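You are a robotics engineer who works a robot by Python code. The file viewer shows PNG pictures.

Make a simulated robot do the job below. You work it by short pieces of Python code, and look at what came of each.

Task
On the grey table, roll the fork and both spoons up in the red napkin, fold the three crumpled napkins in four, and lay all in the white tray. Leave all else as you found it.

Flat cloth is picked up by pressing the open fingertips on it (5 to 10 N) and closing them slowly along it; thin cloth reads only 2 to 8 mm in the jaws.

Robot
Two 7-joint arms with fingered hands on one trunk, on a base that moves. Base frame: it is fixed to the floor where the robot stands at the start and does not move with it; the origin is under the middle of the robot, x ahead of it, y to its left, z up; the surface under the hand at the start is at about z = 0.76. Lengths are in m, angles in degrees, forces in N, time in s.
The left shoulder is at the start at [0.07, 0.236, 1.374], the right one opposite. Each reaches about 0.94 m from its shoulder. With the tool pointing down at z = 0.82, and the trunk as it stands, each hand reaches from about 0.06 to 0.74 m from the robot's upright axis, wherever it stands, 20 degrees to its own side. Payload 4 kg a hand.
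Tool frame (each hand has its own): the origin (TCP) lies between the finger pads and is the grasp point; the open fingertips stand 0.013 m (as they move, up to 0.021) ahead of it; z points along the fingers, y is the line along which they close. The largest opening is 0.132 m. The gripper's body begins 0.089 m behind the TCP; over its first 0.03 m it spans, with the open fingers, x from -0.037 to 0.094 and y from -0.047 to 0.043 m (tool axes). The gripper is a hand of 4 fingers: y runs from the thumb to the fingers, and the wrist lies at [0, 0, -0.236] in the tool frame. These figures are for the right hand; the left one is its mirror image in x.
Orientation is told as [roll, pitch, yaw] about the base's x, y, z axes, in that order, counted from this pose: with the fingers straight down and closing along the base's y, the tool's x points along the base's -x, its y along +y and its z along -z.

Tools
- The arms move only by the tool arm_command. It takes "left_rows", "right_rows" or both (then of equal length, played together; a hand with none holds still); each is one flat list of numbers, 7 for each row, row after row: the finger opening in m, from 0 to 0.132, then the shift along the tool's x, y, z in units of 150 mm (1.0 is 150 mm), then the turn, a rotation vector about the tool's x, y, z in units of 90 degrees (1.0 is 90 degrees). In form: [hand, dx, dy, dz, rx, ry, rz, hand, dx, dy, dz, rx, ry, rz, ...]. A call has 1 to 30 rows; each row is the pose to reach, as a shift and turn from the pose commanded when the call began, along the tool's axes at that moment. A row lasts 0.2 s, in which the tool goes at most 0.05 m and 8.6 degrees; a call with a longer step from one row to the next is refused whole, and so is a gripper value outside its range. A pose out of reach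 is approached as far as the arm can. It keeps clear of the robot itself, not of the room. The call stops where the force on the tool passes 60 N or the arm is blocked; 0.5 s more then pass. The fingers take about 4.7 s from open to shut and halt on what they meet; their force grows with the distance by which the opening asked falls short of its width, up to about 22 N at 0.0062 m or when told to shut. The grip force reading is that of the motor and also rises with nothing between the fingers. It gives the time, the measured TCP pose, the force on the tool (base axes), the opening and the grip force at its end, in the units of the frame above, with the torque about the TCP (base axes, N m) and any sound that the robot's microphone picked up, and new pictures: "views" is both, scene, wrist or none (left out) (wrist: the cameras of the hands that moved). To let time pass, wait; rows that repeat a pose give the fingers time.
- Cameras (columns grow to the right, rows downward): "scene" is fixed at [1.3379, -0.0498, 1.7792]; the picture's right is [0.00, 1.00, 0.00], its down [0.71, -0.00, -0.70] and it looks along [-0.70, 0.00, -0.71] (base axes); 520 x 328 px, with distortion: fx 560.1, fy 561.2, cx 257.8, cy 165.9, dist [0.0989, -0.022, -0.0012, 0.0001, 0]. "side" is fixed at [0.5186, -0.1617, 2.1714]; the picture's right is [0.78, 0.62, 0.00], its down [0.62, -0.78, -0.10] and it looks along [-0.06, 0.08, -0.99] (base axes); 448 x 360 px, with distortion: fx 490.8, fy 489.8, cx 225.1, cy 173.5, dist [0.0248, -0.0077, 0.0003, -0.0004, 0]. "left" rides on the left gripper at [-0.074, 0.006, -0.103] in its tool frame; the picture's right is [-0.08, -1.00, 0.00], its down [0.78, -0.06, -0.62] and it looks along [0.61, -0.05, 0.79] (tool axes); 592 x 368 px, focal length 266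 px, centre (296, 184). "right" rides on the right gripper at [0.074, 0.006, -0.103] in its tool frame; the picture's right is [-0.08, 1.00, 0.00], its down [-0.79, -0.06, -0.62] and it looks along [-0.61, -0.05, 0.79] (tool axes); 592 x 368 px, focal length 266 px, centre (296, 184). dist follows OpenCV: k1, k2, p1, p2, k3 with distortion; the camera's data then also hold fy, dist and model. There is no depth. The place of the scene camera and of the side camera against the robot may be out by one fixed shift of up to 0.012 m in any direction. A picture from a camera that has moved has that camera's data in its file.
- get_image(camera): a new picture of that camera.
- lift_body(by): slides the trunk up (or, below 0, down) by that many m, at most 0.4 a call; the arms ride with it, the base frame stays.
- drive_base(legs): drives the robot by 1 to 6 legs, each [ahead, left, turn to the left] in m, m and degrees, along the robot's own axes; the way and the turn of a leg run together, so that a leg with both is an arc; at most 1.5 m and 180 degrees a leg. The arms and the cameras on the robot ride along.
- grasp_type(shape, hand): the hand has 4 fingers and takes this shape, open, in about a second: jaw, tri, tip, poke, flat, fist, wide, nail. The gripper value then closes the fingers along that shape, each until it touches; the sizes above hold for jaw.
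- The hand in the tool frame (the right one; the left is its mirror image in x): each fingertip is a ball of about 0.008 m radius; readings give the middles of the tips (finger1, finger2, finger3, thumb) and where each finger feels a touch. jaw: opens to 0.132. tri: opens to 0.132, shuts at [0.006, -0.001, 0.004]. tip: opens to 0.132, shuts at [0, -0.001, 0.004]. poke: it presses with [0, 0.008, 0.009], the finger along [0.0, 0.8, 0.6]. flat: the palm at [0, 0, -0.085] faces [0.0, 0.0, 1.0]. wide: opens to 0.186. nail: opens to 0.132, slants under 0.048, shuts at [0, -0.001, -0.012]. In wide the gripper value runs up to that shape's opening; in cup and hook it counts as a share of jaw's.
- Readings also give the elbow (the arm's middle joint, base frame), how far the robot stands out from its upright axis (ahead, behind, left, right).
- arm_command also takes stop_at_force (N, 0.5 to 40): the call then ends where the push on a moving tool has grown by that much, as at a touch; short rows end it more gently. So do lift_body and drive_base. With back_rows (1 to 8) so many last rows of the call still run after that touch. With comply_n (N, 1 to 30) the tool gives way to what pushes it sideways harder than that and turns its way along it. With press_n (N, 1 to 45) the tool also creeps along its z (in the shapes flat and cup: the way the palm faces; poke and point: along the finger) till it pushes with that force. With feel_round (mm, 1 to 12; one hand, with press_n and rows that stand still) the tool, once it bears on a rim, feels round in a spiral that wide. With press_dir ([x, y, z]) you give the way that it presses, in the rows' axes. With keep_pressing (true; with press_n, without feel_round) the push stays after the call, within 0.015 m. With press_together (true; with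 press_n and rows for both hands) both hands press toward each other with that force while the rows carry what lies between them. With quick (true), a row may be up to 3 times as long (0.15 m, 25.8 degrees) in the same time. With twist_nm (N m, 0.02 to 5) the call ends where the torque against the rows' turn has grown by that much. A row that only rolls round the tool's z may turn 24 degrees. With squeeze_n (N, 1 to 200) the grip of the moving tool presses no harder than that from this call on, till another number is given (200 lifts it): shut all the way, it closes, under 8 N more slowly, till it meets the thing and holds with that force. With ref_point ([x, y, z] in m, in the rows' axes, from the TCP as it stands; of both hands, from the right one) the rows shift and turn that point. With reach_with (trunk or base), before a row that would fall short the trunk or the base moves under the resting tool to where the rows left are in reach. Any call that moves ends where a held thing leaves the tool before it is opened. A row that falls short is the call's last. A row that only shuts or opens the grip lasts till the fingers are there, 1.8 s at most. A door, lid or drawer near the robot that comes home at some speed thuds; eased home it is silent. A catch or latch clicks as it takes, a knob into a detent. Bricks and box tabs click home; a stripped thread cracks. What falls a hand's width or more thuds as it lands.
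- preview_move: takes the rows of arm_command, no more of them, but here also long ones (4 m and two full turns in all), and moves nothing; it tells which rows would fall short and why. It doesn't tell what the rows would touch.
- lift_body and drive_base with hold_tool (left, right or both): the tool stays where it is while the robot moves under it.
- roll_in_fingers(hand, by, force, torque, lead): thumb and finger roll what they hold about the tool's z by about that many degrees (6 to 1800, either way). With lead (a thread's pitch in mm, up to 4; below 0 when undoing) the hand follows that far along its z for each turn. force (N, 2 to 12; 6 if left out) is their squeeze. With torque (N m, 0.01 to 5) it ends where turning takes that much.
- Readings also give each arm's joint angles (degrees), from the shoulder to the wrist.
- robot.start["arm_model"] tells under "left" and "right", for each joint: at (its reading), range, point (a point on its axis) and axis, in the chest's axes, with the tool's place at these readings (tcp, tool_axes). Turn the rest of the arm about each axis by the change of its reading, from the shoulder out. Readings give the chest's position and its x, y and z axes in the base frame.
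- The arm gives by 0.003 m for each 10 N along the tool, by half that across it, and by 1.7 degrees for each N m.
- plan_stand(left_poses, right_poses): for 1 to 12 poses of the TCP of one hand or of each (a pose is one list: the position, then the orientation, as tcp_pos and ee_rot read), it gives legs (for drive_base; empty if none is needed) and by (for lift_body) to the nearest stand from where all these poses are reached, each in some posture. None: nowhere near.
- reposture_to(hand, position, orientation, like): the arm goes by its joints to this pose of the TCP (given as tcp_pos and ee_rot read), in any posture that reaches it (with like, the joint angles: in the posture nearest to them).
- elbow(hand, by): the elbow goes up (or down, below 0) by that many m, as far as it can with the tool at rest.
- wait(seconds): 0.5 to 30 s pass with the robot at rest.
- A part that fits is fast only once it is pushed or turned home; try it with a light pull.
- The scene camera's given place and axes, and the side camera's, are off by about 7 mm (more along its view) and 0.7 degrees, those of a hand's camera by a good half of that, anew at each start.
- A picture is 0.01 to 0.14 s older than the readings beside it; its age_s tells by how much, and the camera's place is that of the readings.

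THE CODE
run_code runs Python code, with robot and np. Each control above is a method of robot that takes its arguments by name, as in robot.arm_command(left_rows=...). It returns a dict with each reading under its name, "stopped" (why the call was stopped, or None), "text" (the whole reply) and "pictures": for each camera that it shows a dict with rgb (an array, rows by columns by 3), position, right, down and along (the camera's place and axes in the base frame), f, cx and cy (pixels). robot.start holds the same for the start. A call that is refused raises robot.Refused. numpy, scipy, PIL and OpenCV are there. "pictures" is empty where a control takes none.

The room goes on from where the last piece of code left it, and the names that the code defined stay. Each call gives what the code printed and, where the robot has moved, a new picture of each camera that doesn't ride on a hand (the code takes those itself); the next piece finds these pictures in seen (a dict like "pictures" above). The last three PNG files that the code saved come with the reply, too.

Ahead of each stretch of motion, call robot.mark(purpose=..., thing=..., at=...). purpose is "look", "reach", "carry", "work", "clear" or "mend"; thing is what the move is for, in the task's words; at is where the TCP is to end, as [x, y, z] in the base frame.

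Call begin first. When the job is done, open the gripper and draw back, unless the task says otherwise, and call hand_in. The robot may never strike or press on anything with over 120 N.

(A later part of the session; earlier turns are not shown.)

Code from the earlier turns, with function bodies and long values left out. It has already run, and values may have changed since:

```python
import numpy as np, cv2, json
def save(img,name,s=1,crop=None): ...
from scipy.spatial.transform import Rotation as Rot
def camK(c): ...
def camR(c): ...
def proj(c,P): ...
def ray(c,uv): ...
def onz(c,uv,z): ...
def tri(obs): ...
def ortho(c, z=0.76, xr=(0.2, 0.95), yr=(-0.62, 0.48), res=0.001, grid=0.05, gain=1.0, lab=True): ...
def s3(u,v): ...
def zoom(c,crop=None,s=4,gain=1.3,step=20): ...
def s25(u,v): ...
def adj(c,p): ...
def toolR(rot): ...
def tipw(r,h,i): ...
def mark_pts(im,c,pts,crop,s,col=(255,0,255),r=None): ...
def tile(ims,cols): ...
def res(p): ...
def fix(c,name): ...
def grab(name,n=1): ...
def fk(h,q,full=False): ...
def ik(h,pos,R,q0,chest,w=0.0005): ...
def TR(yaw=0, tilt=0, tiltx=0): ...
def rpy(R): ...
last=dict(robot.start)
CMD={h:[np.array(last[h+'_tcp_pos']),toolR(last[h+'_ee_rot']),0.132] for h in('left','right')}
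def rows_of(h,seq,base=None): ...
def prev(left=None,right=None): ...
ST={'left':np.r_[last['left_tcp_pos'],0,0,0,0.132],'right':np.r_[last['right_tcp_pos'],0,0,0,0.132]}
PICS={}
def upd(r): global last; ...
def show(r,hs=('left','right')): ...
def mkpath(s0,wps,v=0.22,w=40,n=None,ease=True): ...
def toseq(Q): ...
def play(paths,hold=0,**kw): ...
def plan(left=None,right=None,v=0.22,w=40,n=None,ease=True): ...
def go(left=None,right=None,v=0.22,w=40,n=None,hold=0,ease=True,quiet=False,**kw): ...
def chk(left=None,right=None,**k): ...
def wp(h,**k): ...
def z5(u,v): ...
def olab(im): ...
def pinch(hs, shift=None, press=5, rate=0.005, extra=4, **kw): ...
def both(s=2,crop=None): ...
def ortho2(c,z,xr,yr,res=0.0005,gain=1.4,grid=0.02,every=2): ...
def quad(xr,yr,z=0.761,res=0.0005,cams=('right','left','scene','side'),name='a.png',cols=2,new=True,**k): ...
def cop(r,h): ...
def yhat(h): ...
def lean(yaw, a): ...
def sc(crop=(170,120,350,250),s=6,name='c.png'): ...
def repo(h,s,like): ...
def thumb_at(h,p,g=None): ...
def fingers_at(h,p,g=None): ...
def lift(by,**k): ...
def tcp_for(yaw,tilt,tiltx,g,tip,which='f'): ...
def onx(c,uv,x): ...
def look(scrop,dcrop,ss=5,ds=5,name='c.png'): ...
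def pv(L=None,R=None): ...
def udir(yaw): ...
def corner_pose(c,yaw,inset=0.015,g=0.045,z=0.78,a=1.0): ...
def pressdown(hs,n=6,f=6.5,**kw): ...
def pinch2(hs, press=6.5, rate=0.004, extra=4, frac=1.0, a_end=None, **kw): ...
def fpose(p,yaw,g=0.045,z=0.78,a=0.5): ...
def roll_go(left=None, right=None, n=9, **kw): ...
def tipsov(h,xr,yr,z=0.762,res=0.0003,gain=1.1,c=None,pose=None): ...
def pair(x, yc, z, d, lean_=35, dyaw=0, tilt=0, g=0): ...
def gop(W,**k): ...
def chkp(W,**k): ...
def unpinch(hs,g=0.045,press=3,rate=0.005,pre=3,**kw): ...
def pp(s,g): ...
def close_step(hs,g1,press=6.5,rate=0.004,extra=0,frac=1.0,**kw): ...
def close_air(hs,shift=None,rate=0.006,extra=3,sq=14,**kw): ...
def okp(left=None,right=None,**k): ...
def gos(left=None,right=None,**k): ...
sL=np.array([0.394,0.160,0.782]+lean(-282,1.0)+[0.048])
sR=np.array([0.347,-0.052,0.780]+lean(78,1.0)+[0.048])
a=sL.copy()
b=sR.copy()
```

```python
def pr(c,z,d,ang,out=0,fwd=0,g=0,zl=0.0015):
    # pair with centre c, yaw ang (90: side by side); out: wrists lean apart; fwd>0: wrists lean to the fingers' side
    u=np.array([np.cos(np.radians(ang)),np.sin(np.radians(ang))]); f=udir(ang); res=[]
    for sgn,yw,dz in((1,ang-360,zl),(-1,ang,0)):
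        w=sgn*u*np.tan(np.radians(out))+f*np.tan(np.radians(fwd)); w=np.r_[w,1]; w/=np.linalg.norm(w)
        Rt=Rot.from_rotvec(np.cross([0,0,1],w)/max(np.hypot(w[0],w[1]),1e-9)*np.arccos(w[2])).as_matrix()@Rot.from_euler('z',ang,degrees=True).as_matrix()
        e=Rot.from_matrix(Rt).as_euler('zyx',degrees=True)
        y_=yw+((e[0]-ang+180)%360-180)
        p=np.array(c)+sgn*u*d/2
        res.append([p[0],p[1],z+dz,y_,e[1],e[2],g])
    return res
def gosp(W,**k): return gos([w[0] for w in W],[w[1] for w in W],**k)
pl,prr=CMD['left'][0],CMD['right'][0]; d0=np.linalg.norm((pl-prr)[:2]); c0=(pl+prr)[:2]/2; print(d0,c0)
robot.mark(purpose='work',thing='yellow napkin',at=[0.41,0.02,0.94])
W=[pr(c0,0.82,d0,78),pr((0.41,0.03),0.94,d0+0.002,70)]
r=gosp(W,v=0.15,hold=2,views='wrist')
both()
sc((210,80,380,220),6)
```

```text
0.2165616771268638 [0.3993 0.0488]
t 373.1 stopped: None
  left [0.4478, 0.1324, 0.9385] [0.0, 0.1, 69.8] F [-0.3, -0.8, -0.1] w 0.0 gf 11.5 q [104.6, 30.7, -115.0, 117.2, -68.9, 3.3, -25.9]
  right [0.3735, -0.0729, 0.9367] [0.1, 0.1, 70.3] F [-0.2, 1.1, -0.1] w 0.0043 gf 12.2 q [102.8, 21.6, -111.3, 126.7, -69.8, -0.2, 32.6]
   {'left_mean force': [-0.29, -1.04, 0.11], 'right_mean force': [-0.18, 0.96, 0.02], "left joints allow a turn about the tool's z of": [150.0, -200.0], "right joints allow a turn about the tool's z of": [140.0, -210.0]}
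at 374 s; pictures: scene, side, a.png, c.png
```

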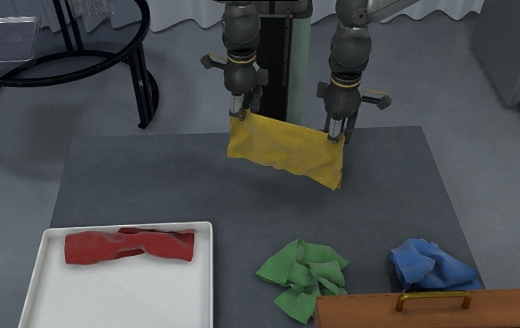

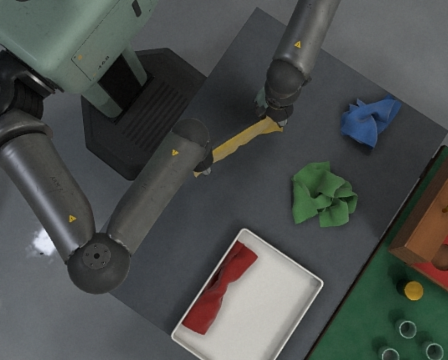

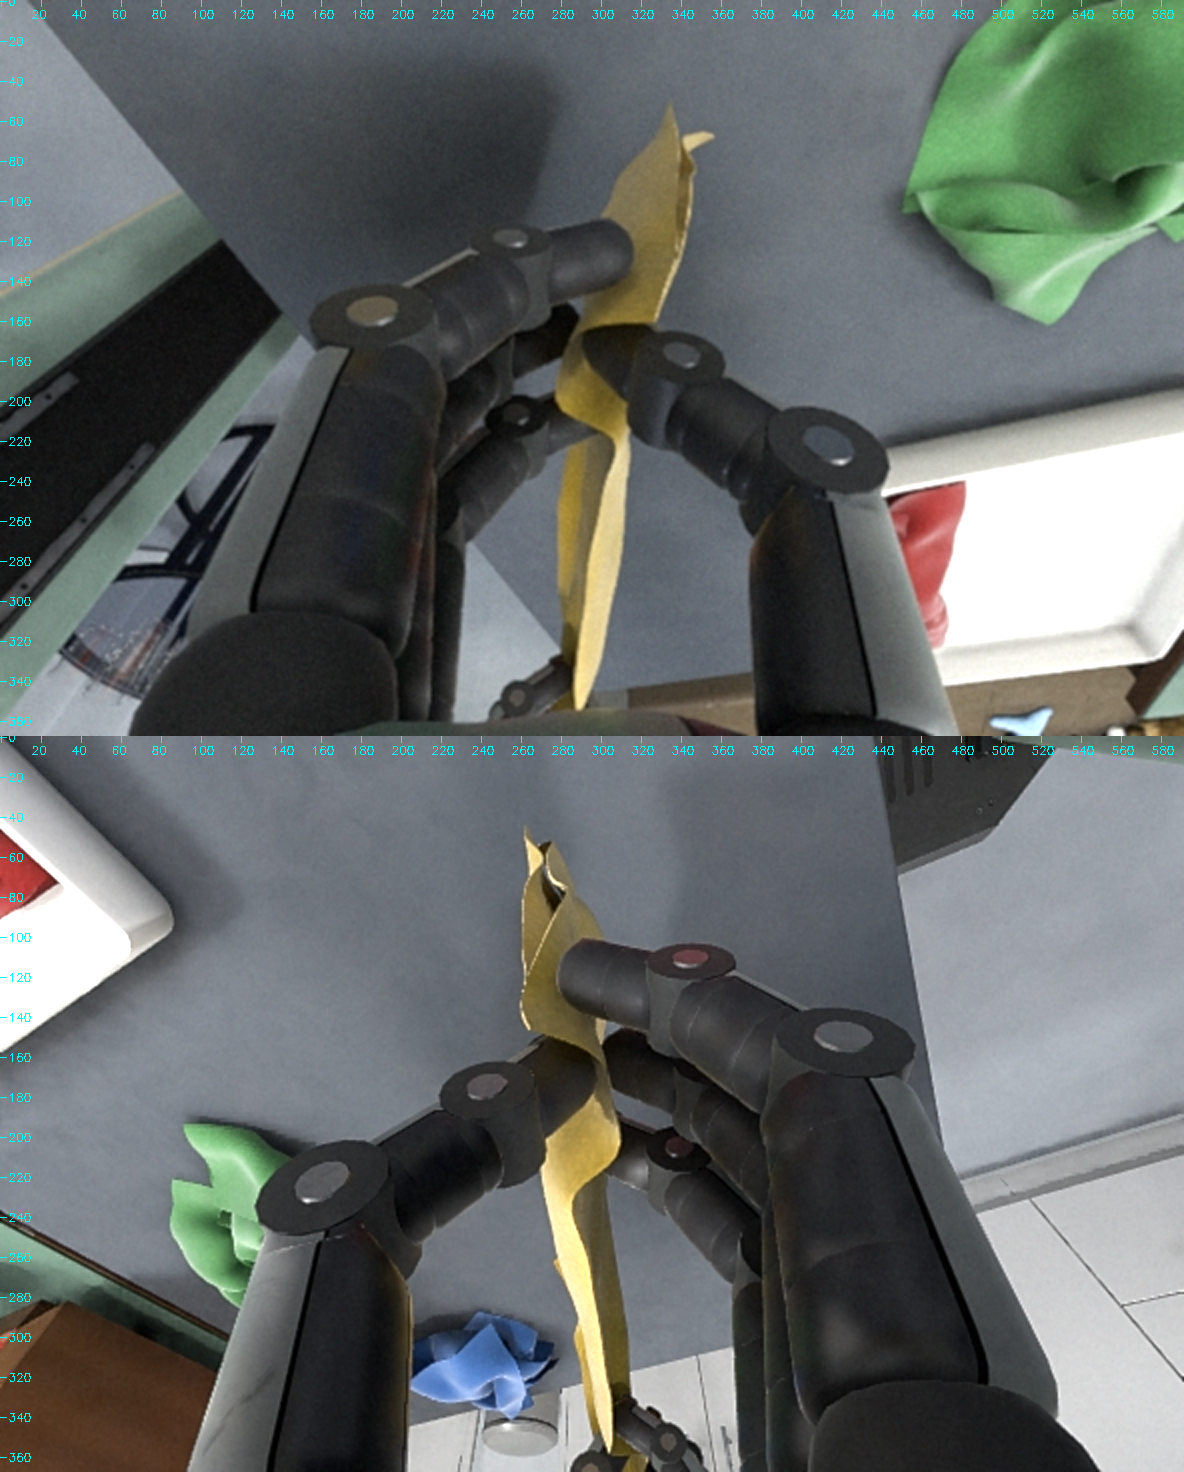

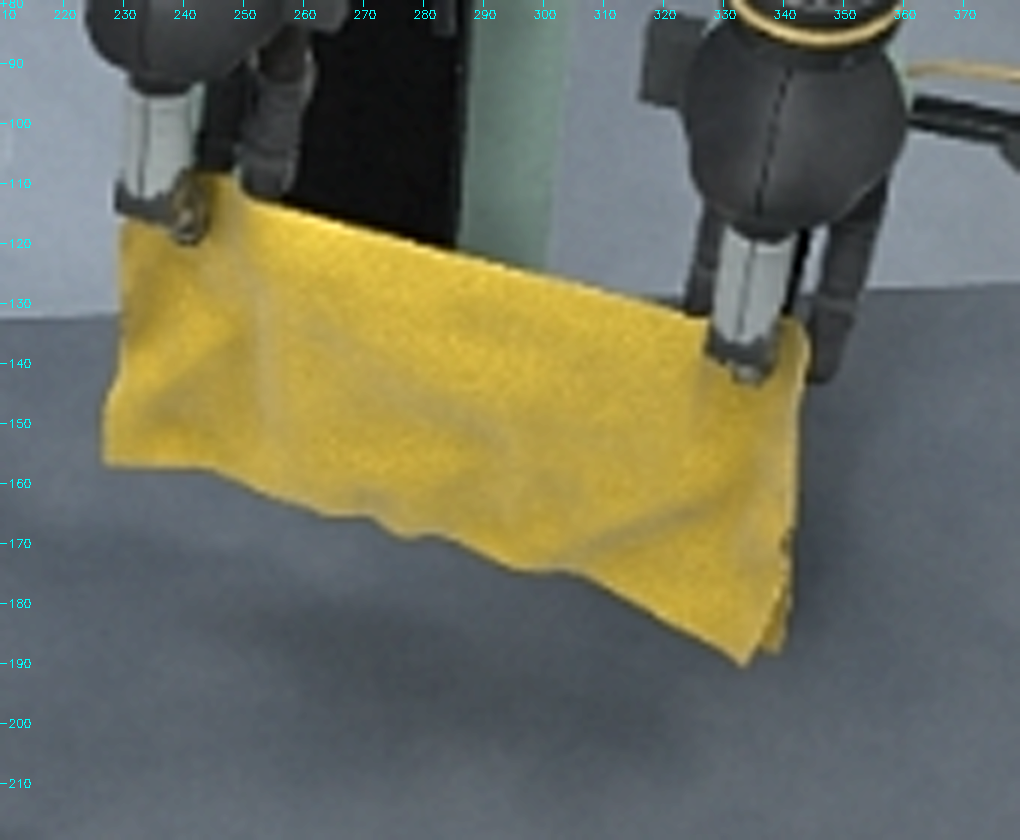

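```python
d1=d0+0.002
W=[pr((0.41,-0.03),0.935,d1,35),pr((0.412,-0.095),0.92,d1,3),pr((0.412,-0.07),0.885,d1,3,0,3),pr((0.409,0.005),0.83,d1,3,0,18),pr((0.405,0.085),0.788,d1,3,0,33)]
robot.mark(purpose='work',thing='yellow napkin',at=[0.405,0.085,0.788])
print(okp([w[0] for w in W],[w[1] for w in W]))
r=gosp(W[:2],v=0.12,w=35,hold=1)
r=gosp(W[2:],v=0.10,w=30,views='wrist')
both()
quad((0.22,0.60),(-0.14,0.18),0.762,0.0006,name='b.png',gain=1.3,cams=('scene','side'))
```

```text
PREVIEW: ['right hand would fall short: row 14, 15, 16 (row 14: joint 2, 5 at its end (1 is at the shoulder); short by 0.012 m and 2.0 degrees; no clear posture reaches the last pose from here; it does with the base 0.071 m ahead and 0.071 to the left and the trunk moved by 0.15; it does with the tool turned by [15.0, 1.0, 0.0] degrees about the base axes; with reach_with the robot looks for a place from which the rows are in reach)']
False
t 377.3 stopped: None
  left [0.5216, -0.0886, 0.921] [0.1, -0.1, 3.0] F [-0.3, -0.7, 0.2] w 0.0 gf 12.0 q [102.6, -9.2, -119.3, 75.9, -62.2, 19.1, -90.4]
  right [0.3019, -0.0999, 0.9198] [0.0, 0.1, 2.9] F [-0.1, 0.5, 0.1] w 0.0043 gf 11.6 q [100.6, 22.4, -113.8, 139.7, -69.7, -8.5, 110.9]
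   {"left joints allow a turn about the tool's z of": [100.0, -270.0], "right joints allow a turn about the tool's z of": [60.0, -280.0]}
PREVIEW: ['right hand would fall short: row 11, 12, 13, 14 (row 11: joint 2, 5 at its end (1 is at the shoulder); short by 0.017 m and 3.0 degrees; no clear posture reaches the last pose from here; it does with the base 0.071 m ahead and 0.071 to the left and the trunk moved by 0.15; it does with the tool turned by [20.0, 19.0, -11.0] degrees about the base axes; with reach_with the robot looks for a place from which the rows are in reach)']
Traceback (most recent call last):
  File "code133", line 6, in <module>
    r=gosp(W[2:],v=0.10,w=30,views='wrist')
  File "code132", line 12, in gosp
    def gosp(W,**k): return gos([w[0] for w in W],[w[1] for w in W],**k)
                            ~~~^^^^^^^^^^^^^^^^^^^^^^^^^^^^^^^^^^^^^^^^^
  File "code129", line 9, in gos
    if not okp(left,right,**k): raise RuntimeError('preview failed; nothing moved')
                                ^^^^^^^^^^^^^^^^^^^^^^^^^^^^^^^^^^^^^^^^^^^^^^^^^^^
RuntimeError: preview failed; nothing moved
at 377 s; pictures: scene, side
```

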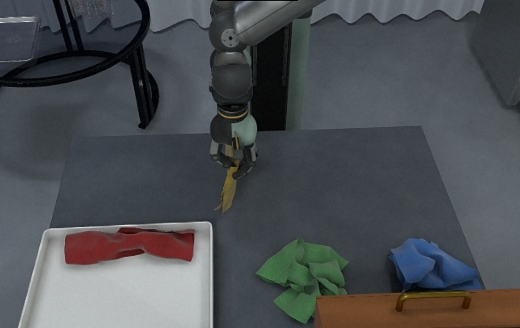

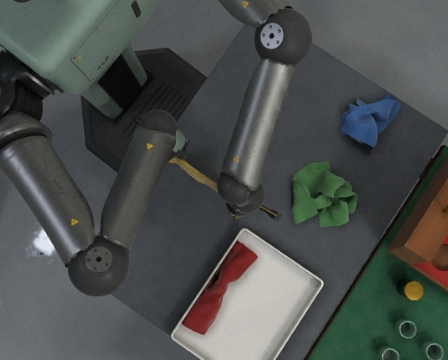

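```python
for ye,fw,an in((0.055,22,3),(0.055,28,3),(0.04,30,3),(0.055,28,10),(0.06,15,3)):
    W=[pr((0.412,-0.085),0.887,d1,3,0,2),pr((0.41,(ye-0.085)/2),0.832,d1,(3+an)/2,0,fw/2),pr((0.408,ye),0.788,d1,an,0,fw),pr((0.405,ye+0.05),0.81,d1,an,0,fw*0.6)]
    print(ye,fw,an,okp([w[0] for w in W],[w[1] for w in W]))
for ys,ye in((0.08,-0.09),(0.05,-0.12)):
    W=[pr((0.412,ys),0.92,d1,3),pr((0.412,ys-0.02),0.887,d1,3,0,-2),pr((0.41,(ye+ys)/2),0.832,d1,3,0,-15),pr((0.408,ye),0.788,d1,3,0,-30),pr((0.405,ye-0.05),0.81,d1,3,0,-20)]
    print(ys,ye,okp([w[0] for w in W],[w[1] for w in W]))
```

```text
PREVIEW: ['right hand would fall short: row 7 (row 7: joint 2, 5 at its end (1 is at the shoulder); short by 0.011 m and 0.0 degrees; another posture of the arm reaches the last pose; with reach_with the robot looks for a place from which the rows are in reach)']
0.055 22 3 False
PREVIEW: ['right hand would fall short: row 6, 7, 8, 9 (row 6: joint 2, 5 at its end (1 is at the shoulder); short by 0.017 m and 3.0 degrees; the last pose is in reach with the trunk moved by -0.6 m; with reach_with the robot looks for a place from which the rows are in reach)']
0.055 28 3 False
PREVIEW: ['right hand would fall short: row 6, 7, 8, 9 (row 6: joint 2, 5 at its end (1 is at the shoulder); short by 0.019 m and 4.0 degrees; the last pose is in reach with the trunk moved by -0.1 m; with reach_with the robot looks for a place from which the rows are in reach)']
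0.04 30 3 False
PREVIEW: ['right hand would fall short: row 6, 7, 8 (row 6: joint 2, 5 at its end (1 is at the shoulder); short by 0.014 m and 3.0 degrees; the last pose is in reach with the trunk moved by 0.05 m; with reach_with the robot looks for a place from which the rows are in reach)']
0.055 28 10 False
0.06 15 3 True
PREVIEW: ['left hand would fall short: row 9, 10, 11, 12, 13 (row 9: joint 2, 5 at its end (1 is at the shoulder); short by 0.004 m and 1.0 degrees; no clear posture reaches the last pose from here; it does with the base 0.0 m ahead and -0.1 to the left; it does with the tool turned by [-30.0, -2.0, 0.0] degrees about the base axes; with reach_with the robot looks for a place from which the rows are in reach)']
0.08 -0.09 False
PREVIEW: ['left hand would fall short: row 8, 9, 10, 11, 12 (row 8: joint 2, 5 at its end (1 is at the shoulder); short by 0.014 m and 3.0 degrees; no clear posture reaches the last pose from here; it does with the base 0.0 m ahead and -0.2 to the left; it does with the tool turned by [-30.0, -2.0, 0.0] degrees about the base axes; with reach_with the robot looks for a place from which the rows are in reach)']
0.05 -0.12 False
at 378 s; pictures: scene, side
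```

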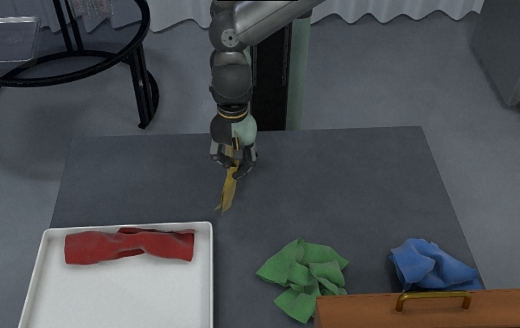

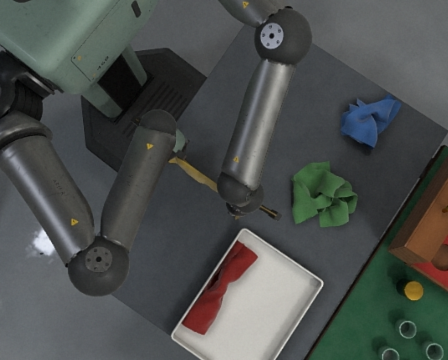

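```python
def mix(a,b): return [a[0],b[1]]
W=[pr((0.412,-0.085),0.887,d1,3,0,2),mix(pr((0.41,-0.012),0.832,d1,3,0,14),pr((0.41,-0.012),0.832,d1,3,0,8)),mix(pr((0.408,0.06),0.785,d1,3,0,26),pr((0.408,0.06),0.785,d1,3,0,15))]
r=gosp(W,v=0.10,w=30,views='wrist')
both()
quad((0.22,0.60),(-0.14,0.18),0.762,0.0006,name='b.png',gain=1.3)
```

```text
t 381.2 stopped: None
  left [0.5168, 0.0655, 0.7874] [-26.0, -0.2, 3.0] F [-0.1, -1.1, 0.2] w 0.0 gf 12.3 q [85.4, 30.3, -125.0, 92.8, -29.2, 5.2, -115.3]
  right [0.3, 0.0541, 0.7846] [-15.0, -0.3, 2.9] F [-0.3, 0.7, 0.1] w 0.0043 gf 12.2 q [82.1, -19.7, -122.1, 93.5, -75.3, -4.3, 111.8]
   {"left joints allow a turn about the tool's z of": [70.0, -320.0], "right joints allow a turn about the tool's z of": [60.0, -280.0]}
at 381 s; pictures: scene, side, a.png, b.png
```

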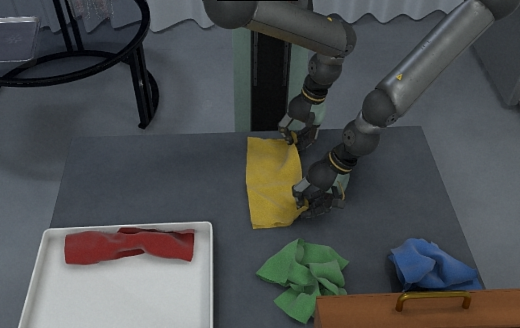

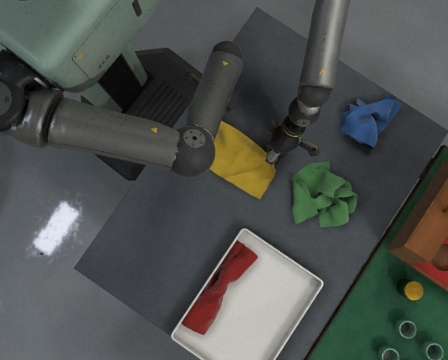

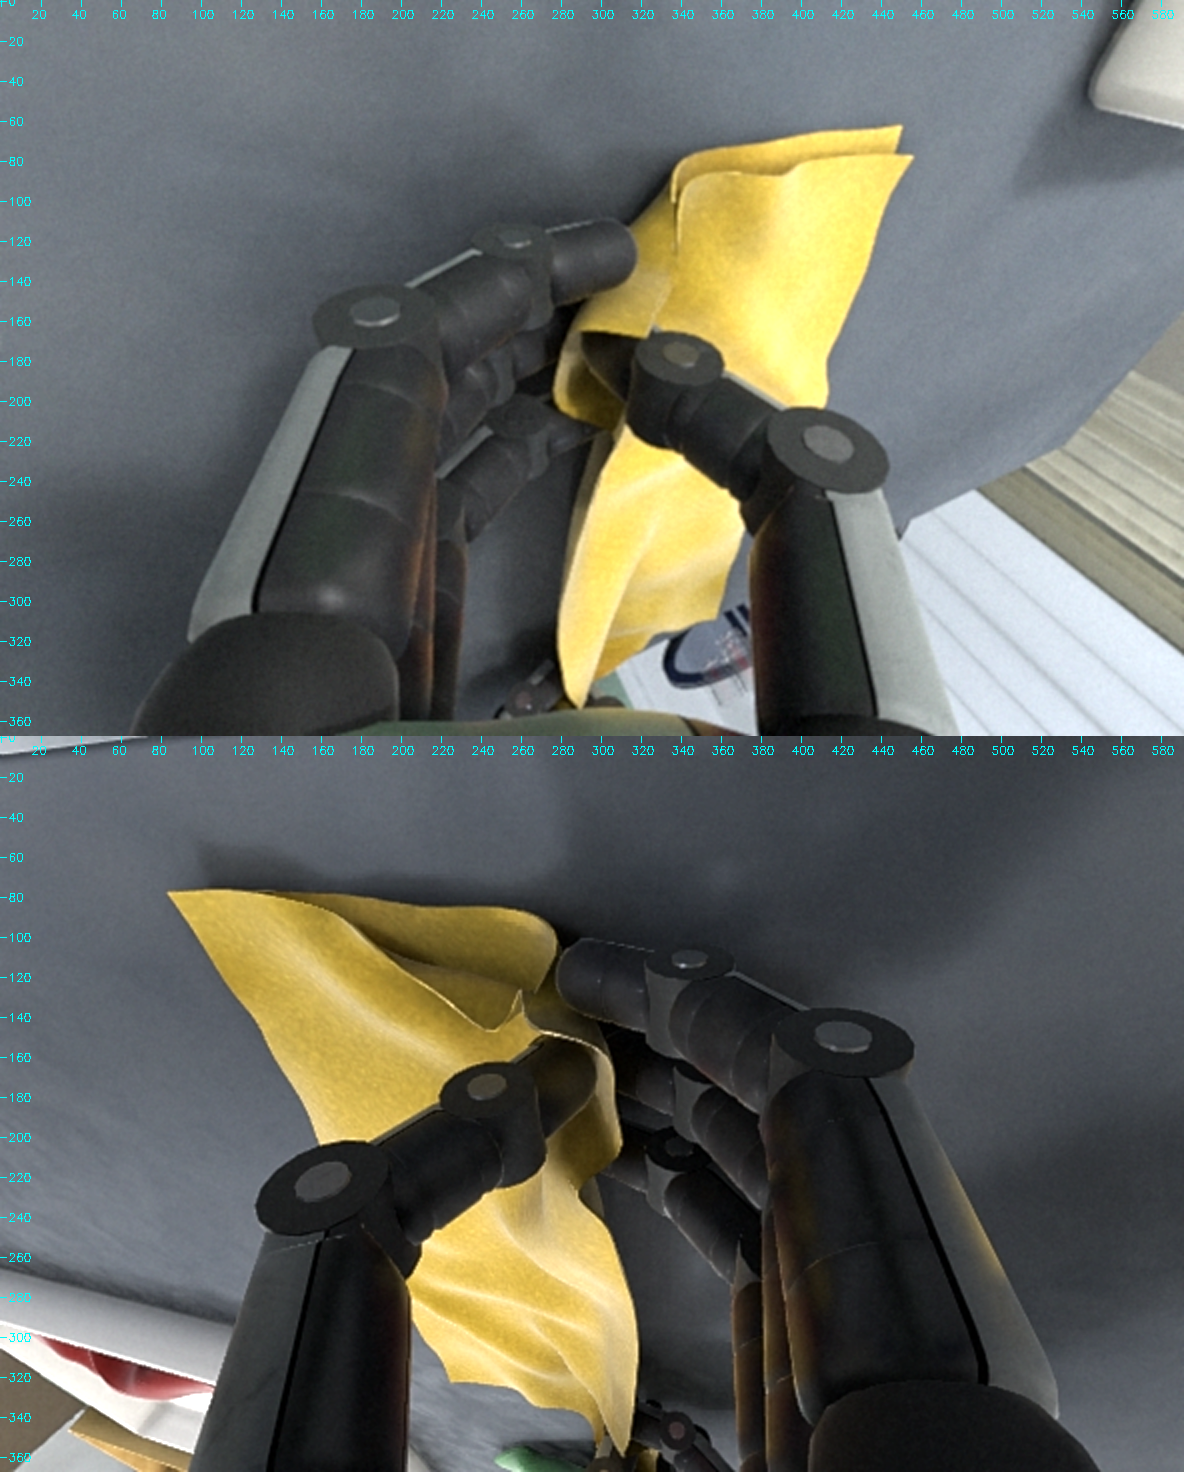

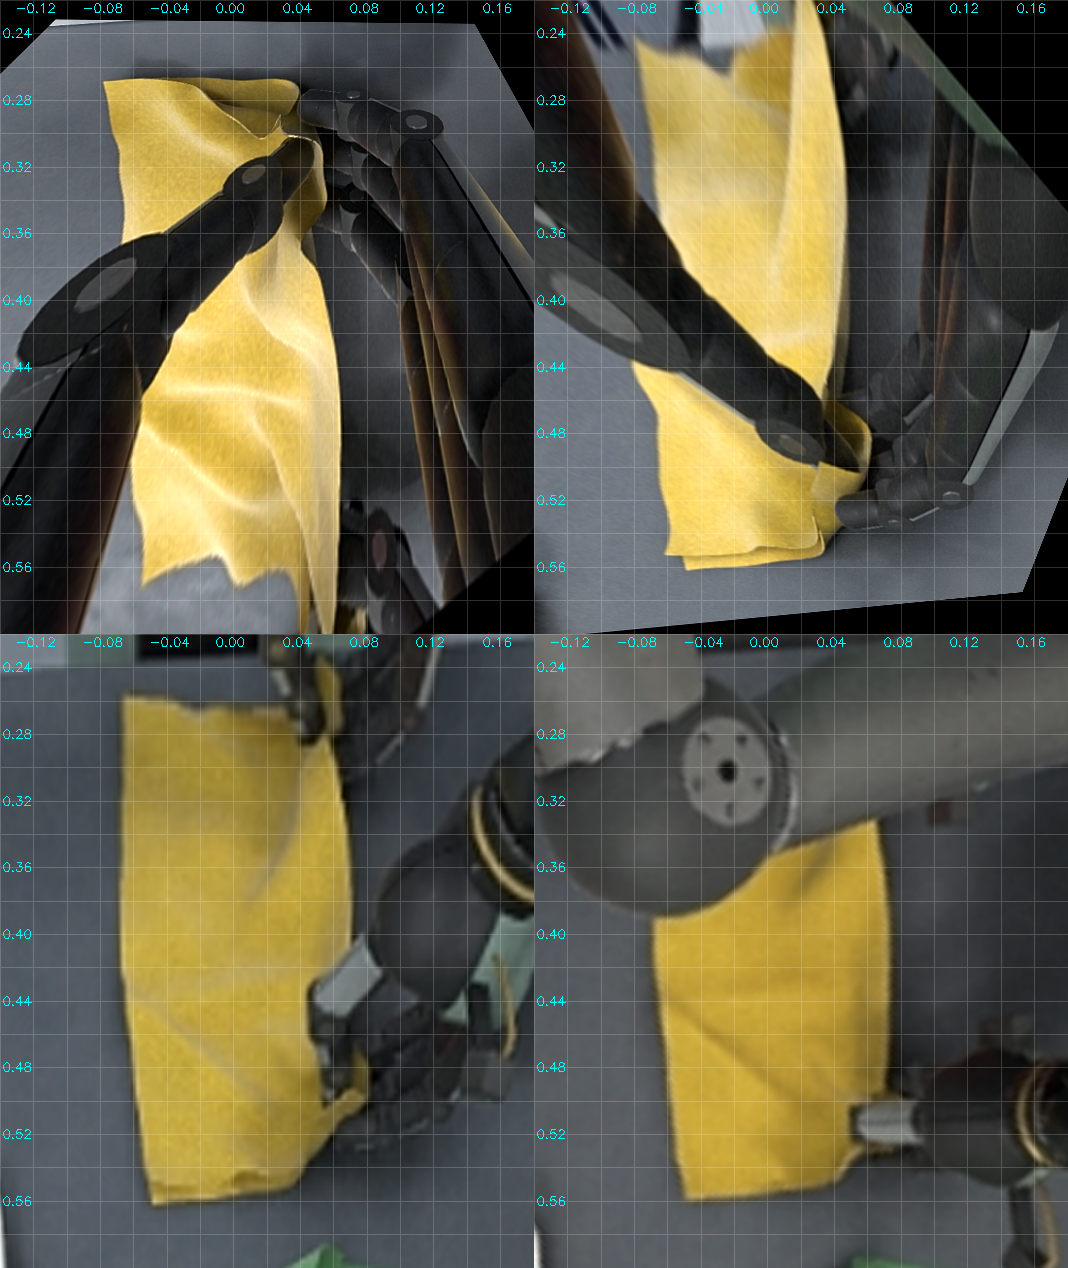

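```python
robot.mark(purpose='clear',thing='yellow napkin',at=[0.408,0.1,0.83])
def release(hs,g=0.032,rate=0.006,dz=0.004,**kw):
    n=int(np.ceil(g/rate)); ps={}
    for h in hs:
        Q=np.tile(ST[h],(n+1,1)); u=np.minimum(np.arange(1,n+2)/n,1)
        Q[:,6]=g*u; Q[:,:2]+=u[:,None]*udir(ST[h][3])*g/2; Q[:,2]+=dz*u; ps[h]=Q
    r=play(ps,**kw); show(r,hs); return r
r=release(['left','right'])
W=[mix(pr((0.407,0.10),0.797,d1,3,0,22,0.045),pr((0.407,0.10),0.797,d1,3,0,7,0.045)),mix(pr((0.407,0.118),0.83,d1,3,0,12,0.05),pr((0.407,0.118),0.83,d1,3,0,0,0.05))]
r=gosp(W,v=0.08,views='wrist')
both()
quad((0.22,0.60),(-0.14,0.18),0.762,0.0006,name='b.png',gain=1.3)
```

```text
t 383.2 stopped: None
  left [0.5161, 0.0816, 0.79] [-26.0, 0.4, 3.0] F [0.0, -1.5, 0.2] w 0.0317 gf 0.1 q [86.0, 32.3, -125.5, 93.3, -29.5, 6.6, -116.4]
  right [0.2982, 0.0702, 0.7894] [-15.1, 0.1, 2.9] F [-0.3, 0.5, 0.0] w 0.0301 gf 0.0 q [82.0, -21.8, -121.1, 90.9, -76.1, -2.6, 111.2]
   {"left joints allow a turn about the tool's z of": [60.0, -320.0], "right joints allow a turn about the tool's z of": [60.0, -280.0]}
t 384.8 stopped: None
  left [0.5158, 0.1238, 0.8323] [-11.9, -0.4, 3.1] F [-0.3, -1.3, 0.3] w 0.049 gf 0.0 q [95.6, 29.9, -126.7, 98.9, -44.4, 3.3, -109.4]
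  right [0.2983, 0.1125, 0.8301] [0.1, -0.1, 2.9] F [-0.3, 0.6, 0.0] w 0.0482 gf 0.1 q [85.4, -13.1, -113.4, 102.1, -69.0, -9.3, 111.6]
   {"left joints allow a turn about the tool's z of": [70.0, -300.0], "right joints allow a turn about the tool's z of": [60.0, -130.0]}
at 385 s; pictures: scene, side, a.png, b.png
```

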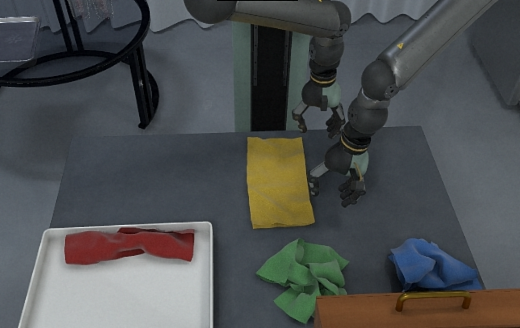

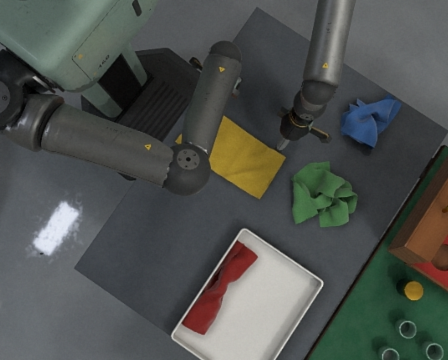

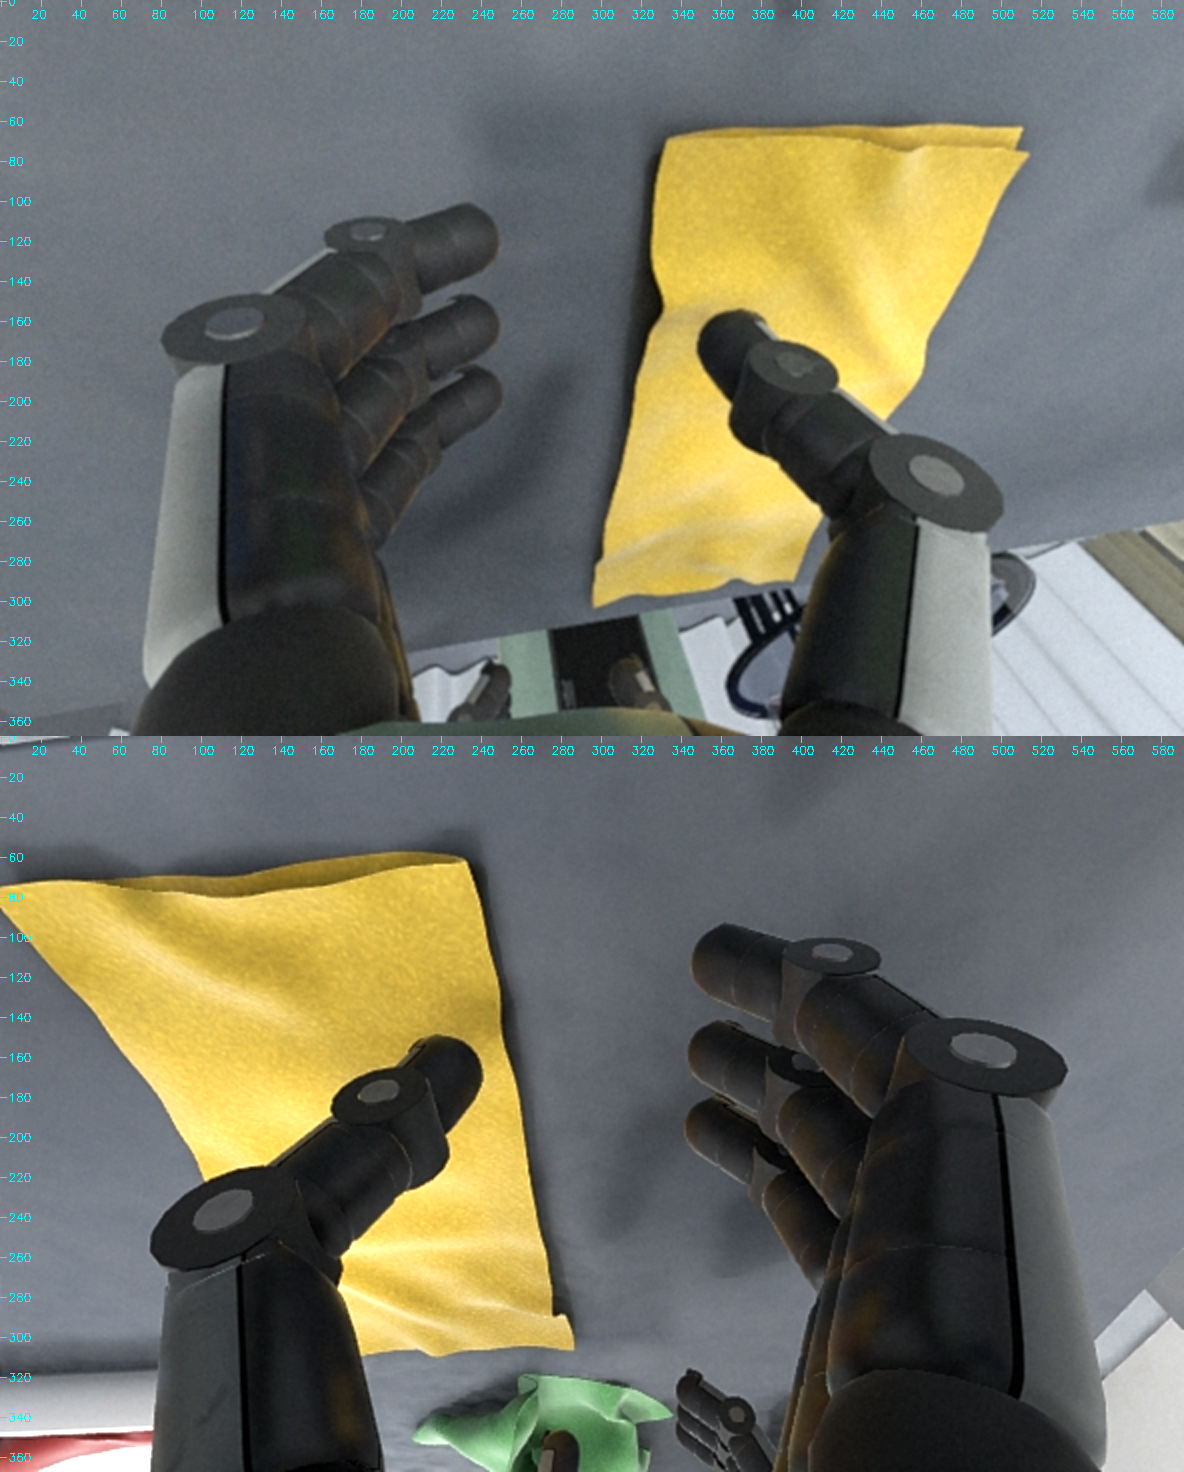

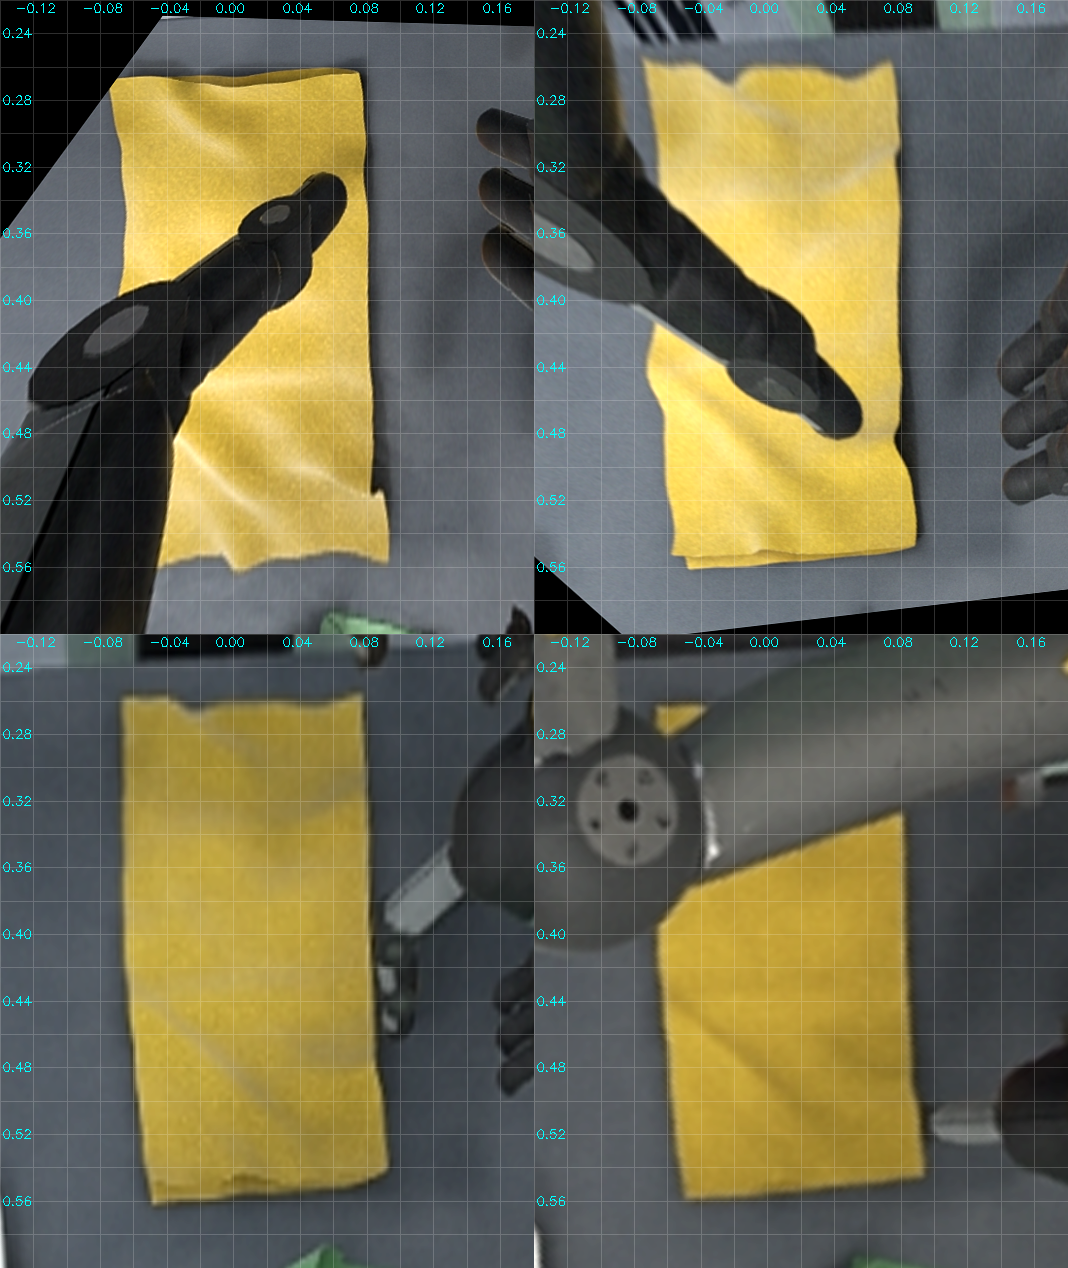

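```python
robot.mark(purpose='reach',thing='yellow napkin',at=[0.407,0.058,0.78])
sL=np.array([0.4075,0.058,0.782]+lean(-267.5,1.0)+[0.052]); a=sL.copy(); a[2]=0.812
Lw=[[0.48,0.125,0.84,-320,0,-5,0.052],[0.415,0.07,0.83,-275,0,0,0.052],a]
Rw=[[0.32,0.0,0.845,45,0,0,0.052],[0.39,-0.085,0.84,85,0,6,0.052],[0.411,-0.095,0.83,92.5,0,8,0.052]]
r=gos(Lw,Rw,views='wrist')
save(tipsov('left',(0.25,0.57),(-0.08,0.12),pose=sL,res=0.0004),'a.png')
```

```text
t 388.7 stopped: None
  left [0.4076, 0.0578, 0.812] [1.2, -0.1, 92.5] F [-0.2, -1.0, 0.5] w 0.0515 gf 0.0 q [84.4, 17.9, -114.1, 106.7, -66.7, -11.3, -0.1]
  right [0.4114, -0.0948, 0.8303] [-0.2, -7.7, 92.7] F [-0.1, 0.5, 0.5] w 0.0507 gf 0.0 q [95.2, 27.1, -126.3, 115.7, -49.2, -8.9, -9.8]
   {"left joints allow a turn about the tool's z of": [180.0, -170.0], "right joints allow a turn about the tool's z of": [190.0, -170.0]}
at 389 s; pictures: scene, side, a.png
```

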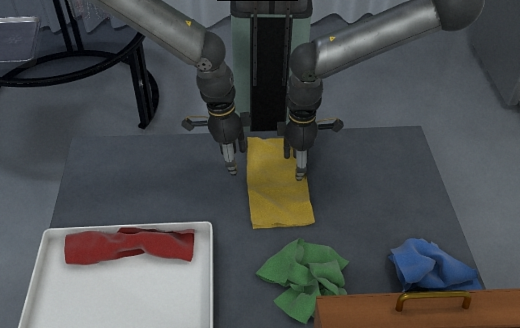

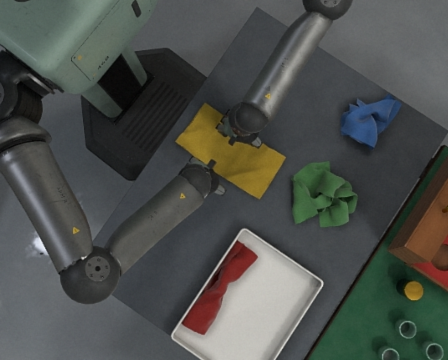

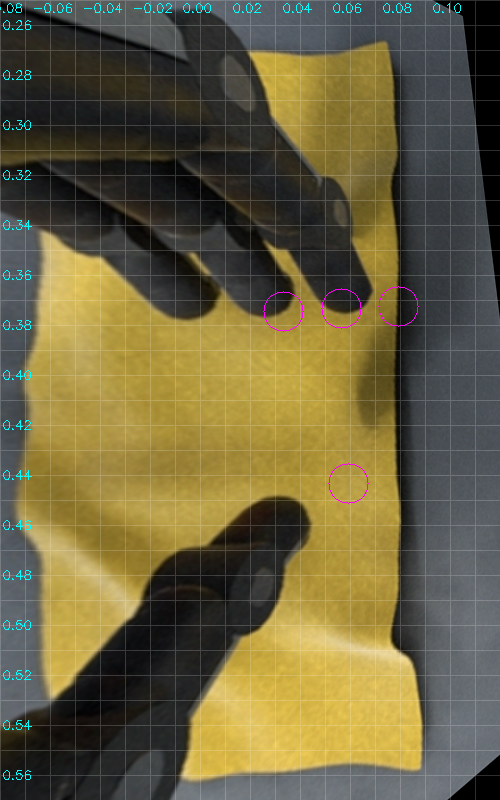

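```python
sL[0]=0.411; sL[1]=0.055
r=go([sL],v=0.12,quiet=True)
r=pressdown(['left'],6,8)
r=close_step(['left'],0.0,press=8,extra=4,views='wrist')
PICS['right']=grab('right',1)
both()
```

```text
t 391.4 stopped: None
  left [0.4115, 0.0551, 0.7754] [0.4, 0.4, 92.6] F [-1.2, 0.2, 8.7] w 0.0515 gf 0.0 q [80.5, 16.8, -116.0, 101.9, -63.1, -14.4, -3.8]
   {'left_mean force': [-0.61, -0.25, 5.9], 'right_mean force': [-0.28, 0.7, 0.38], "left joints allow a turn about the tool's z of": [180.0, -180.0]}
left z 0.7737 w 0.0109 gf 11.9 F [-2.3 -1.1  7.8] Fy_tool 2.3 cop [-0.022  0.   ] touch [] tipz [0.004, 0.0039, 0.0028, 0.0002]
None []
at 395 s; pictures: scene, side, a.png
```

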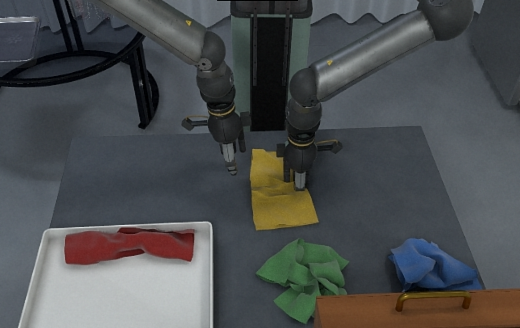

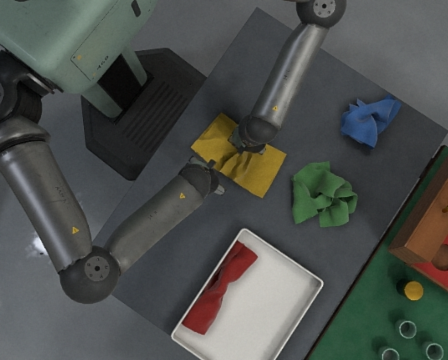

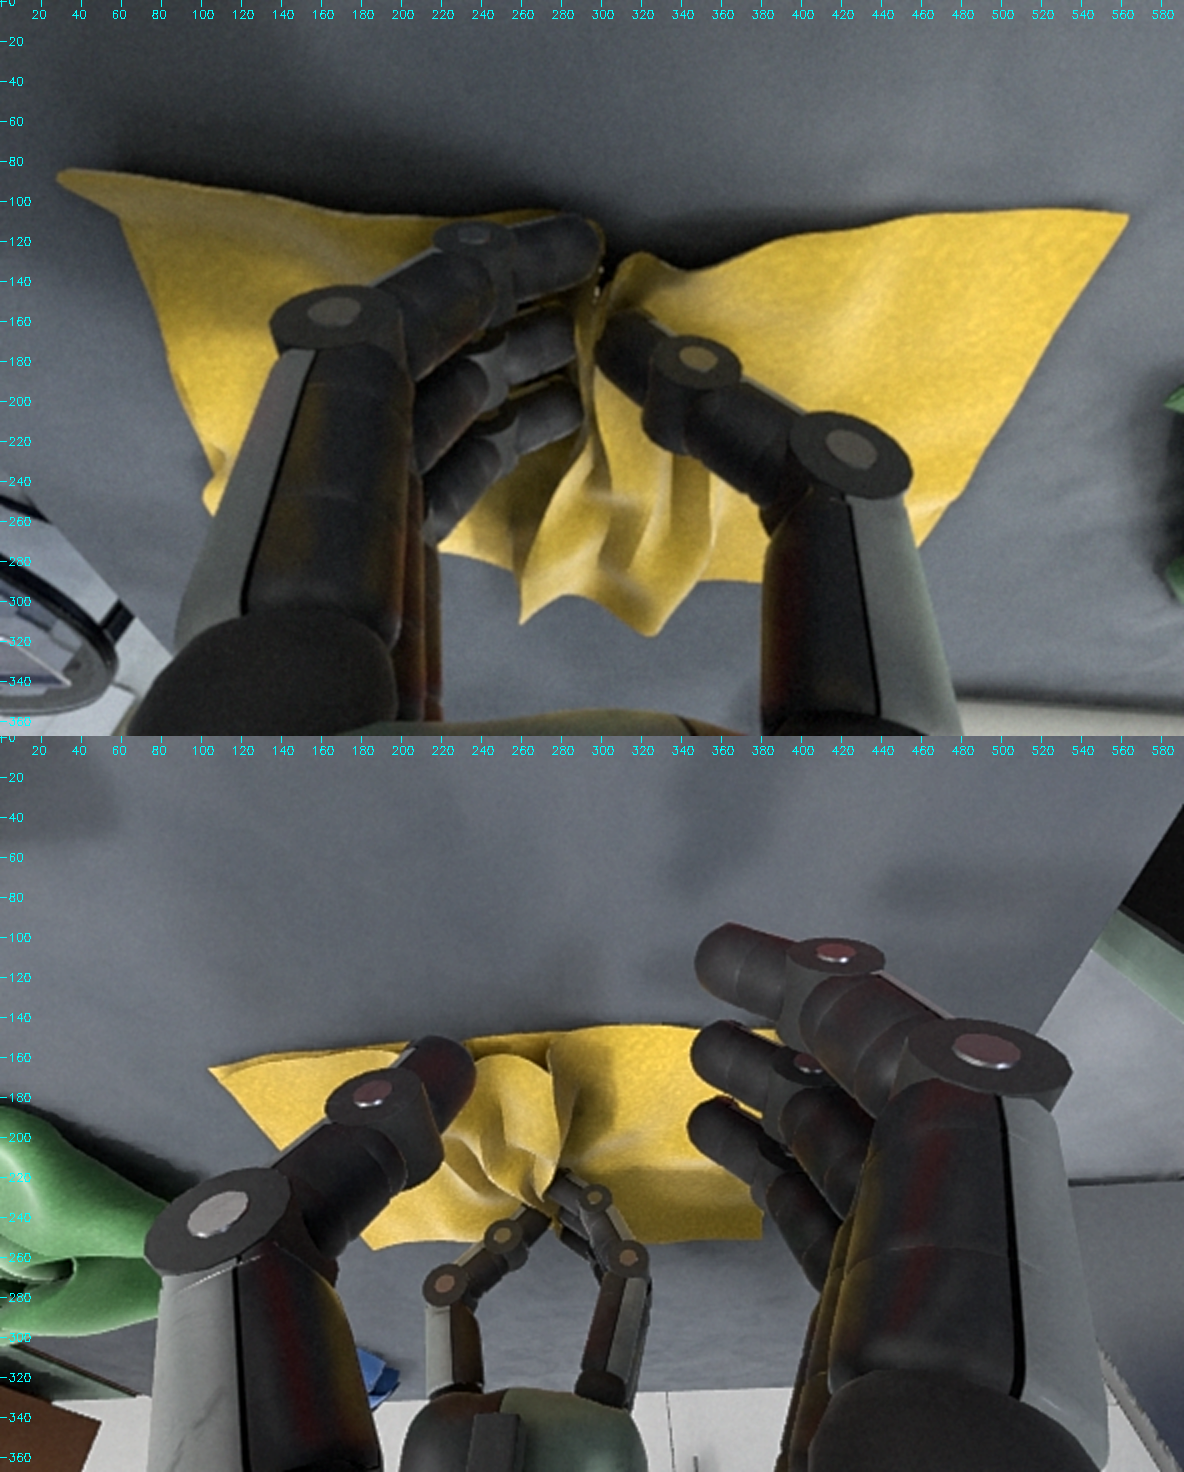

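```python
PICS['right']=grab('right',3)
save(zoom(PICS['right'],(95,125,400,265),4.5,1.2,20),'a.png')
look((240,135,330,235),(185,105,295,205),7,6)
```

```text
at 395 s; pictures: a.png, c.png
```

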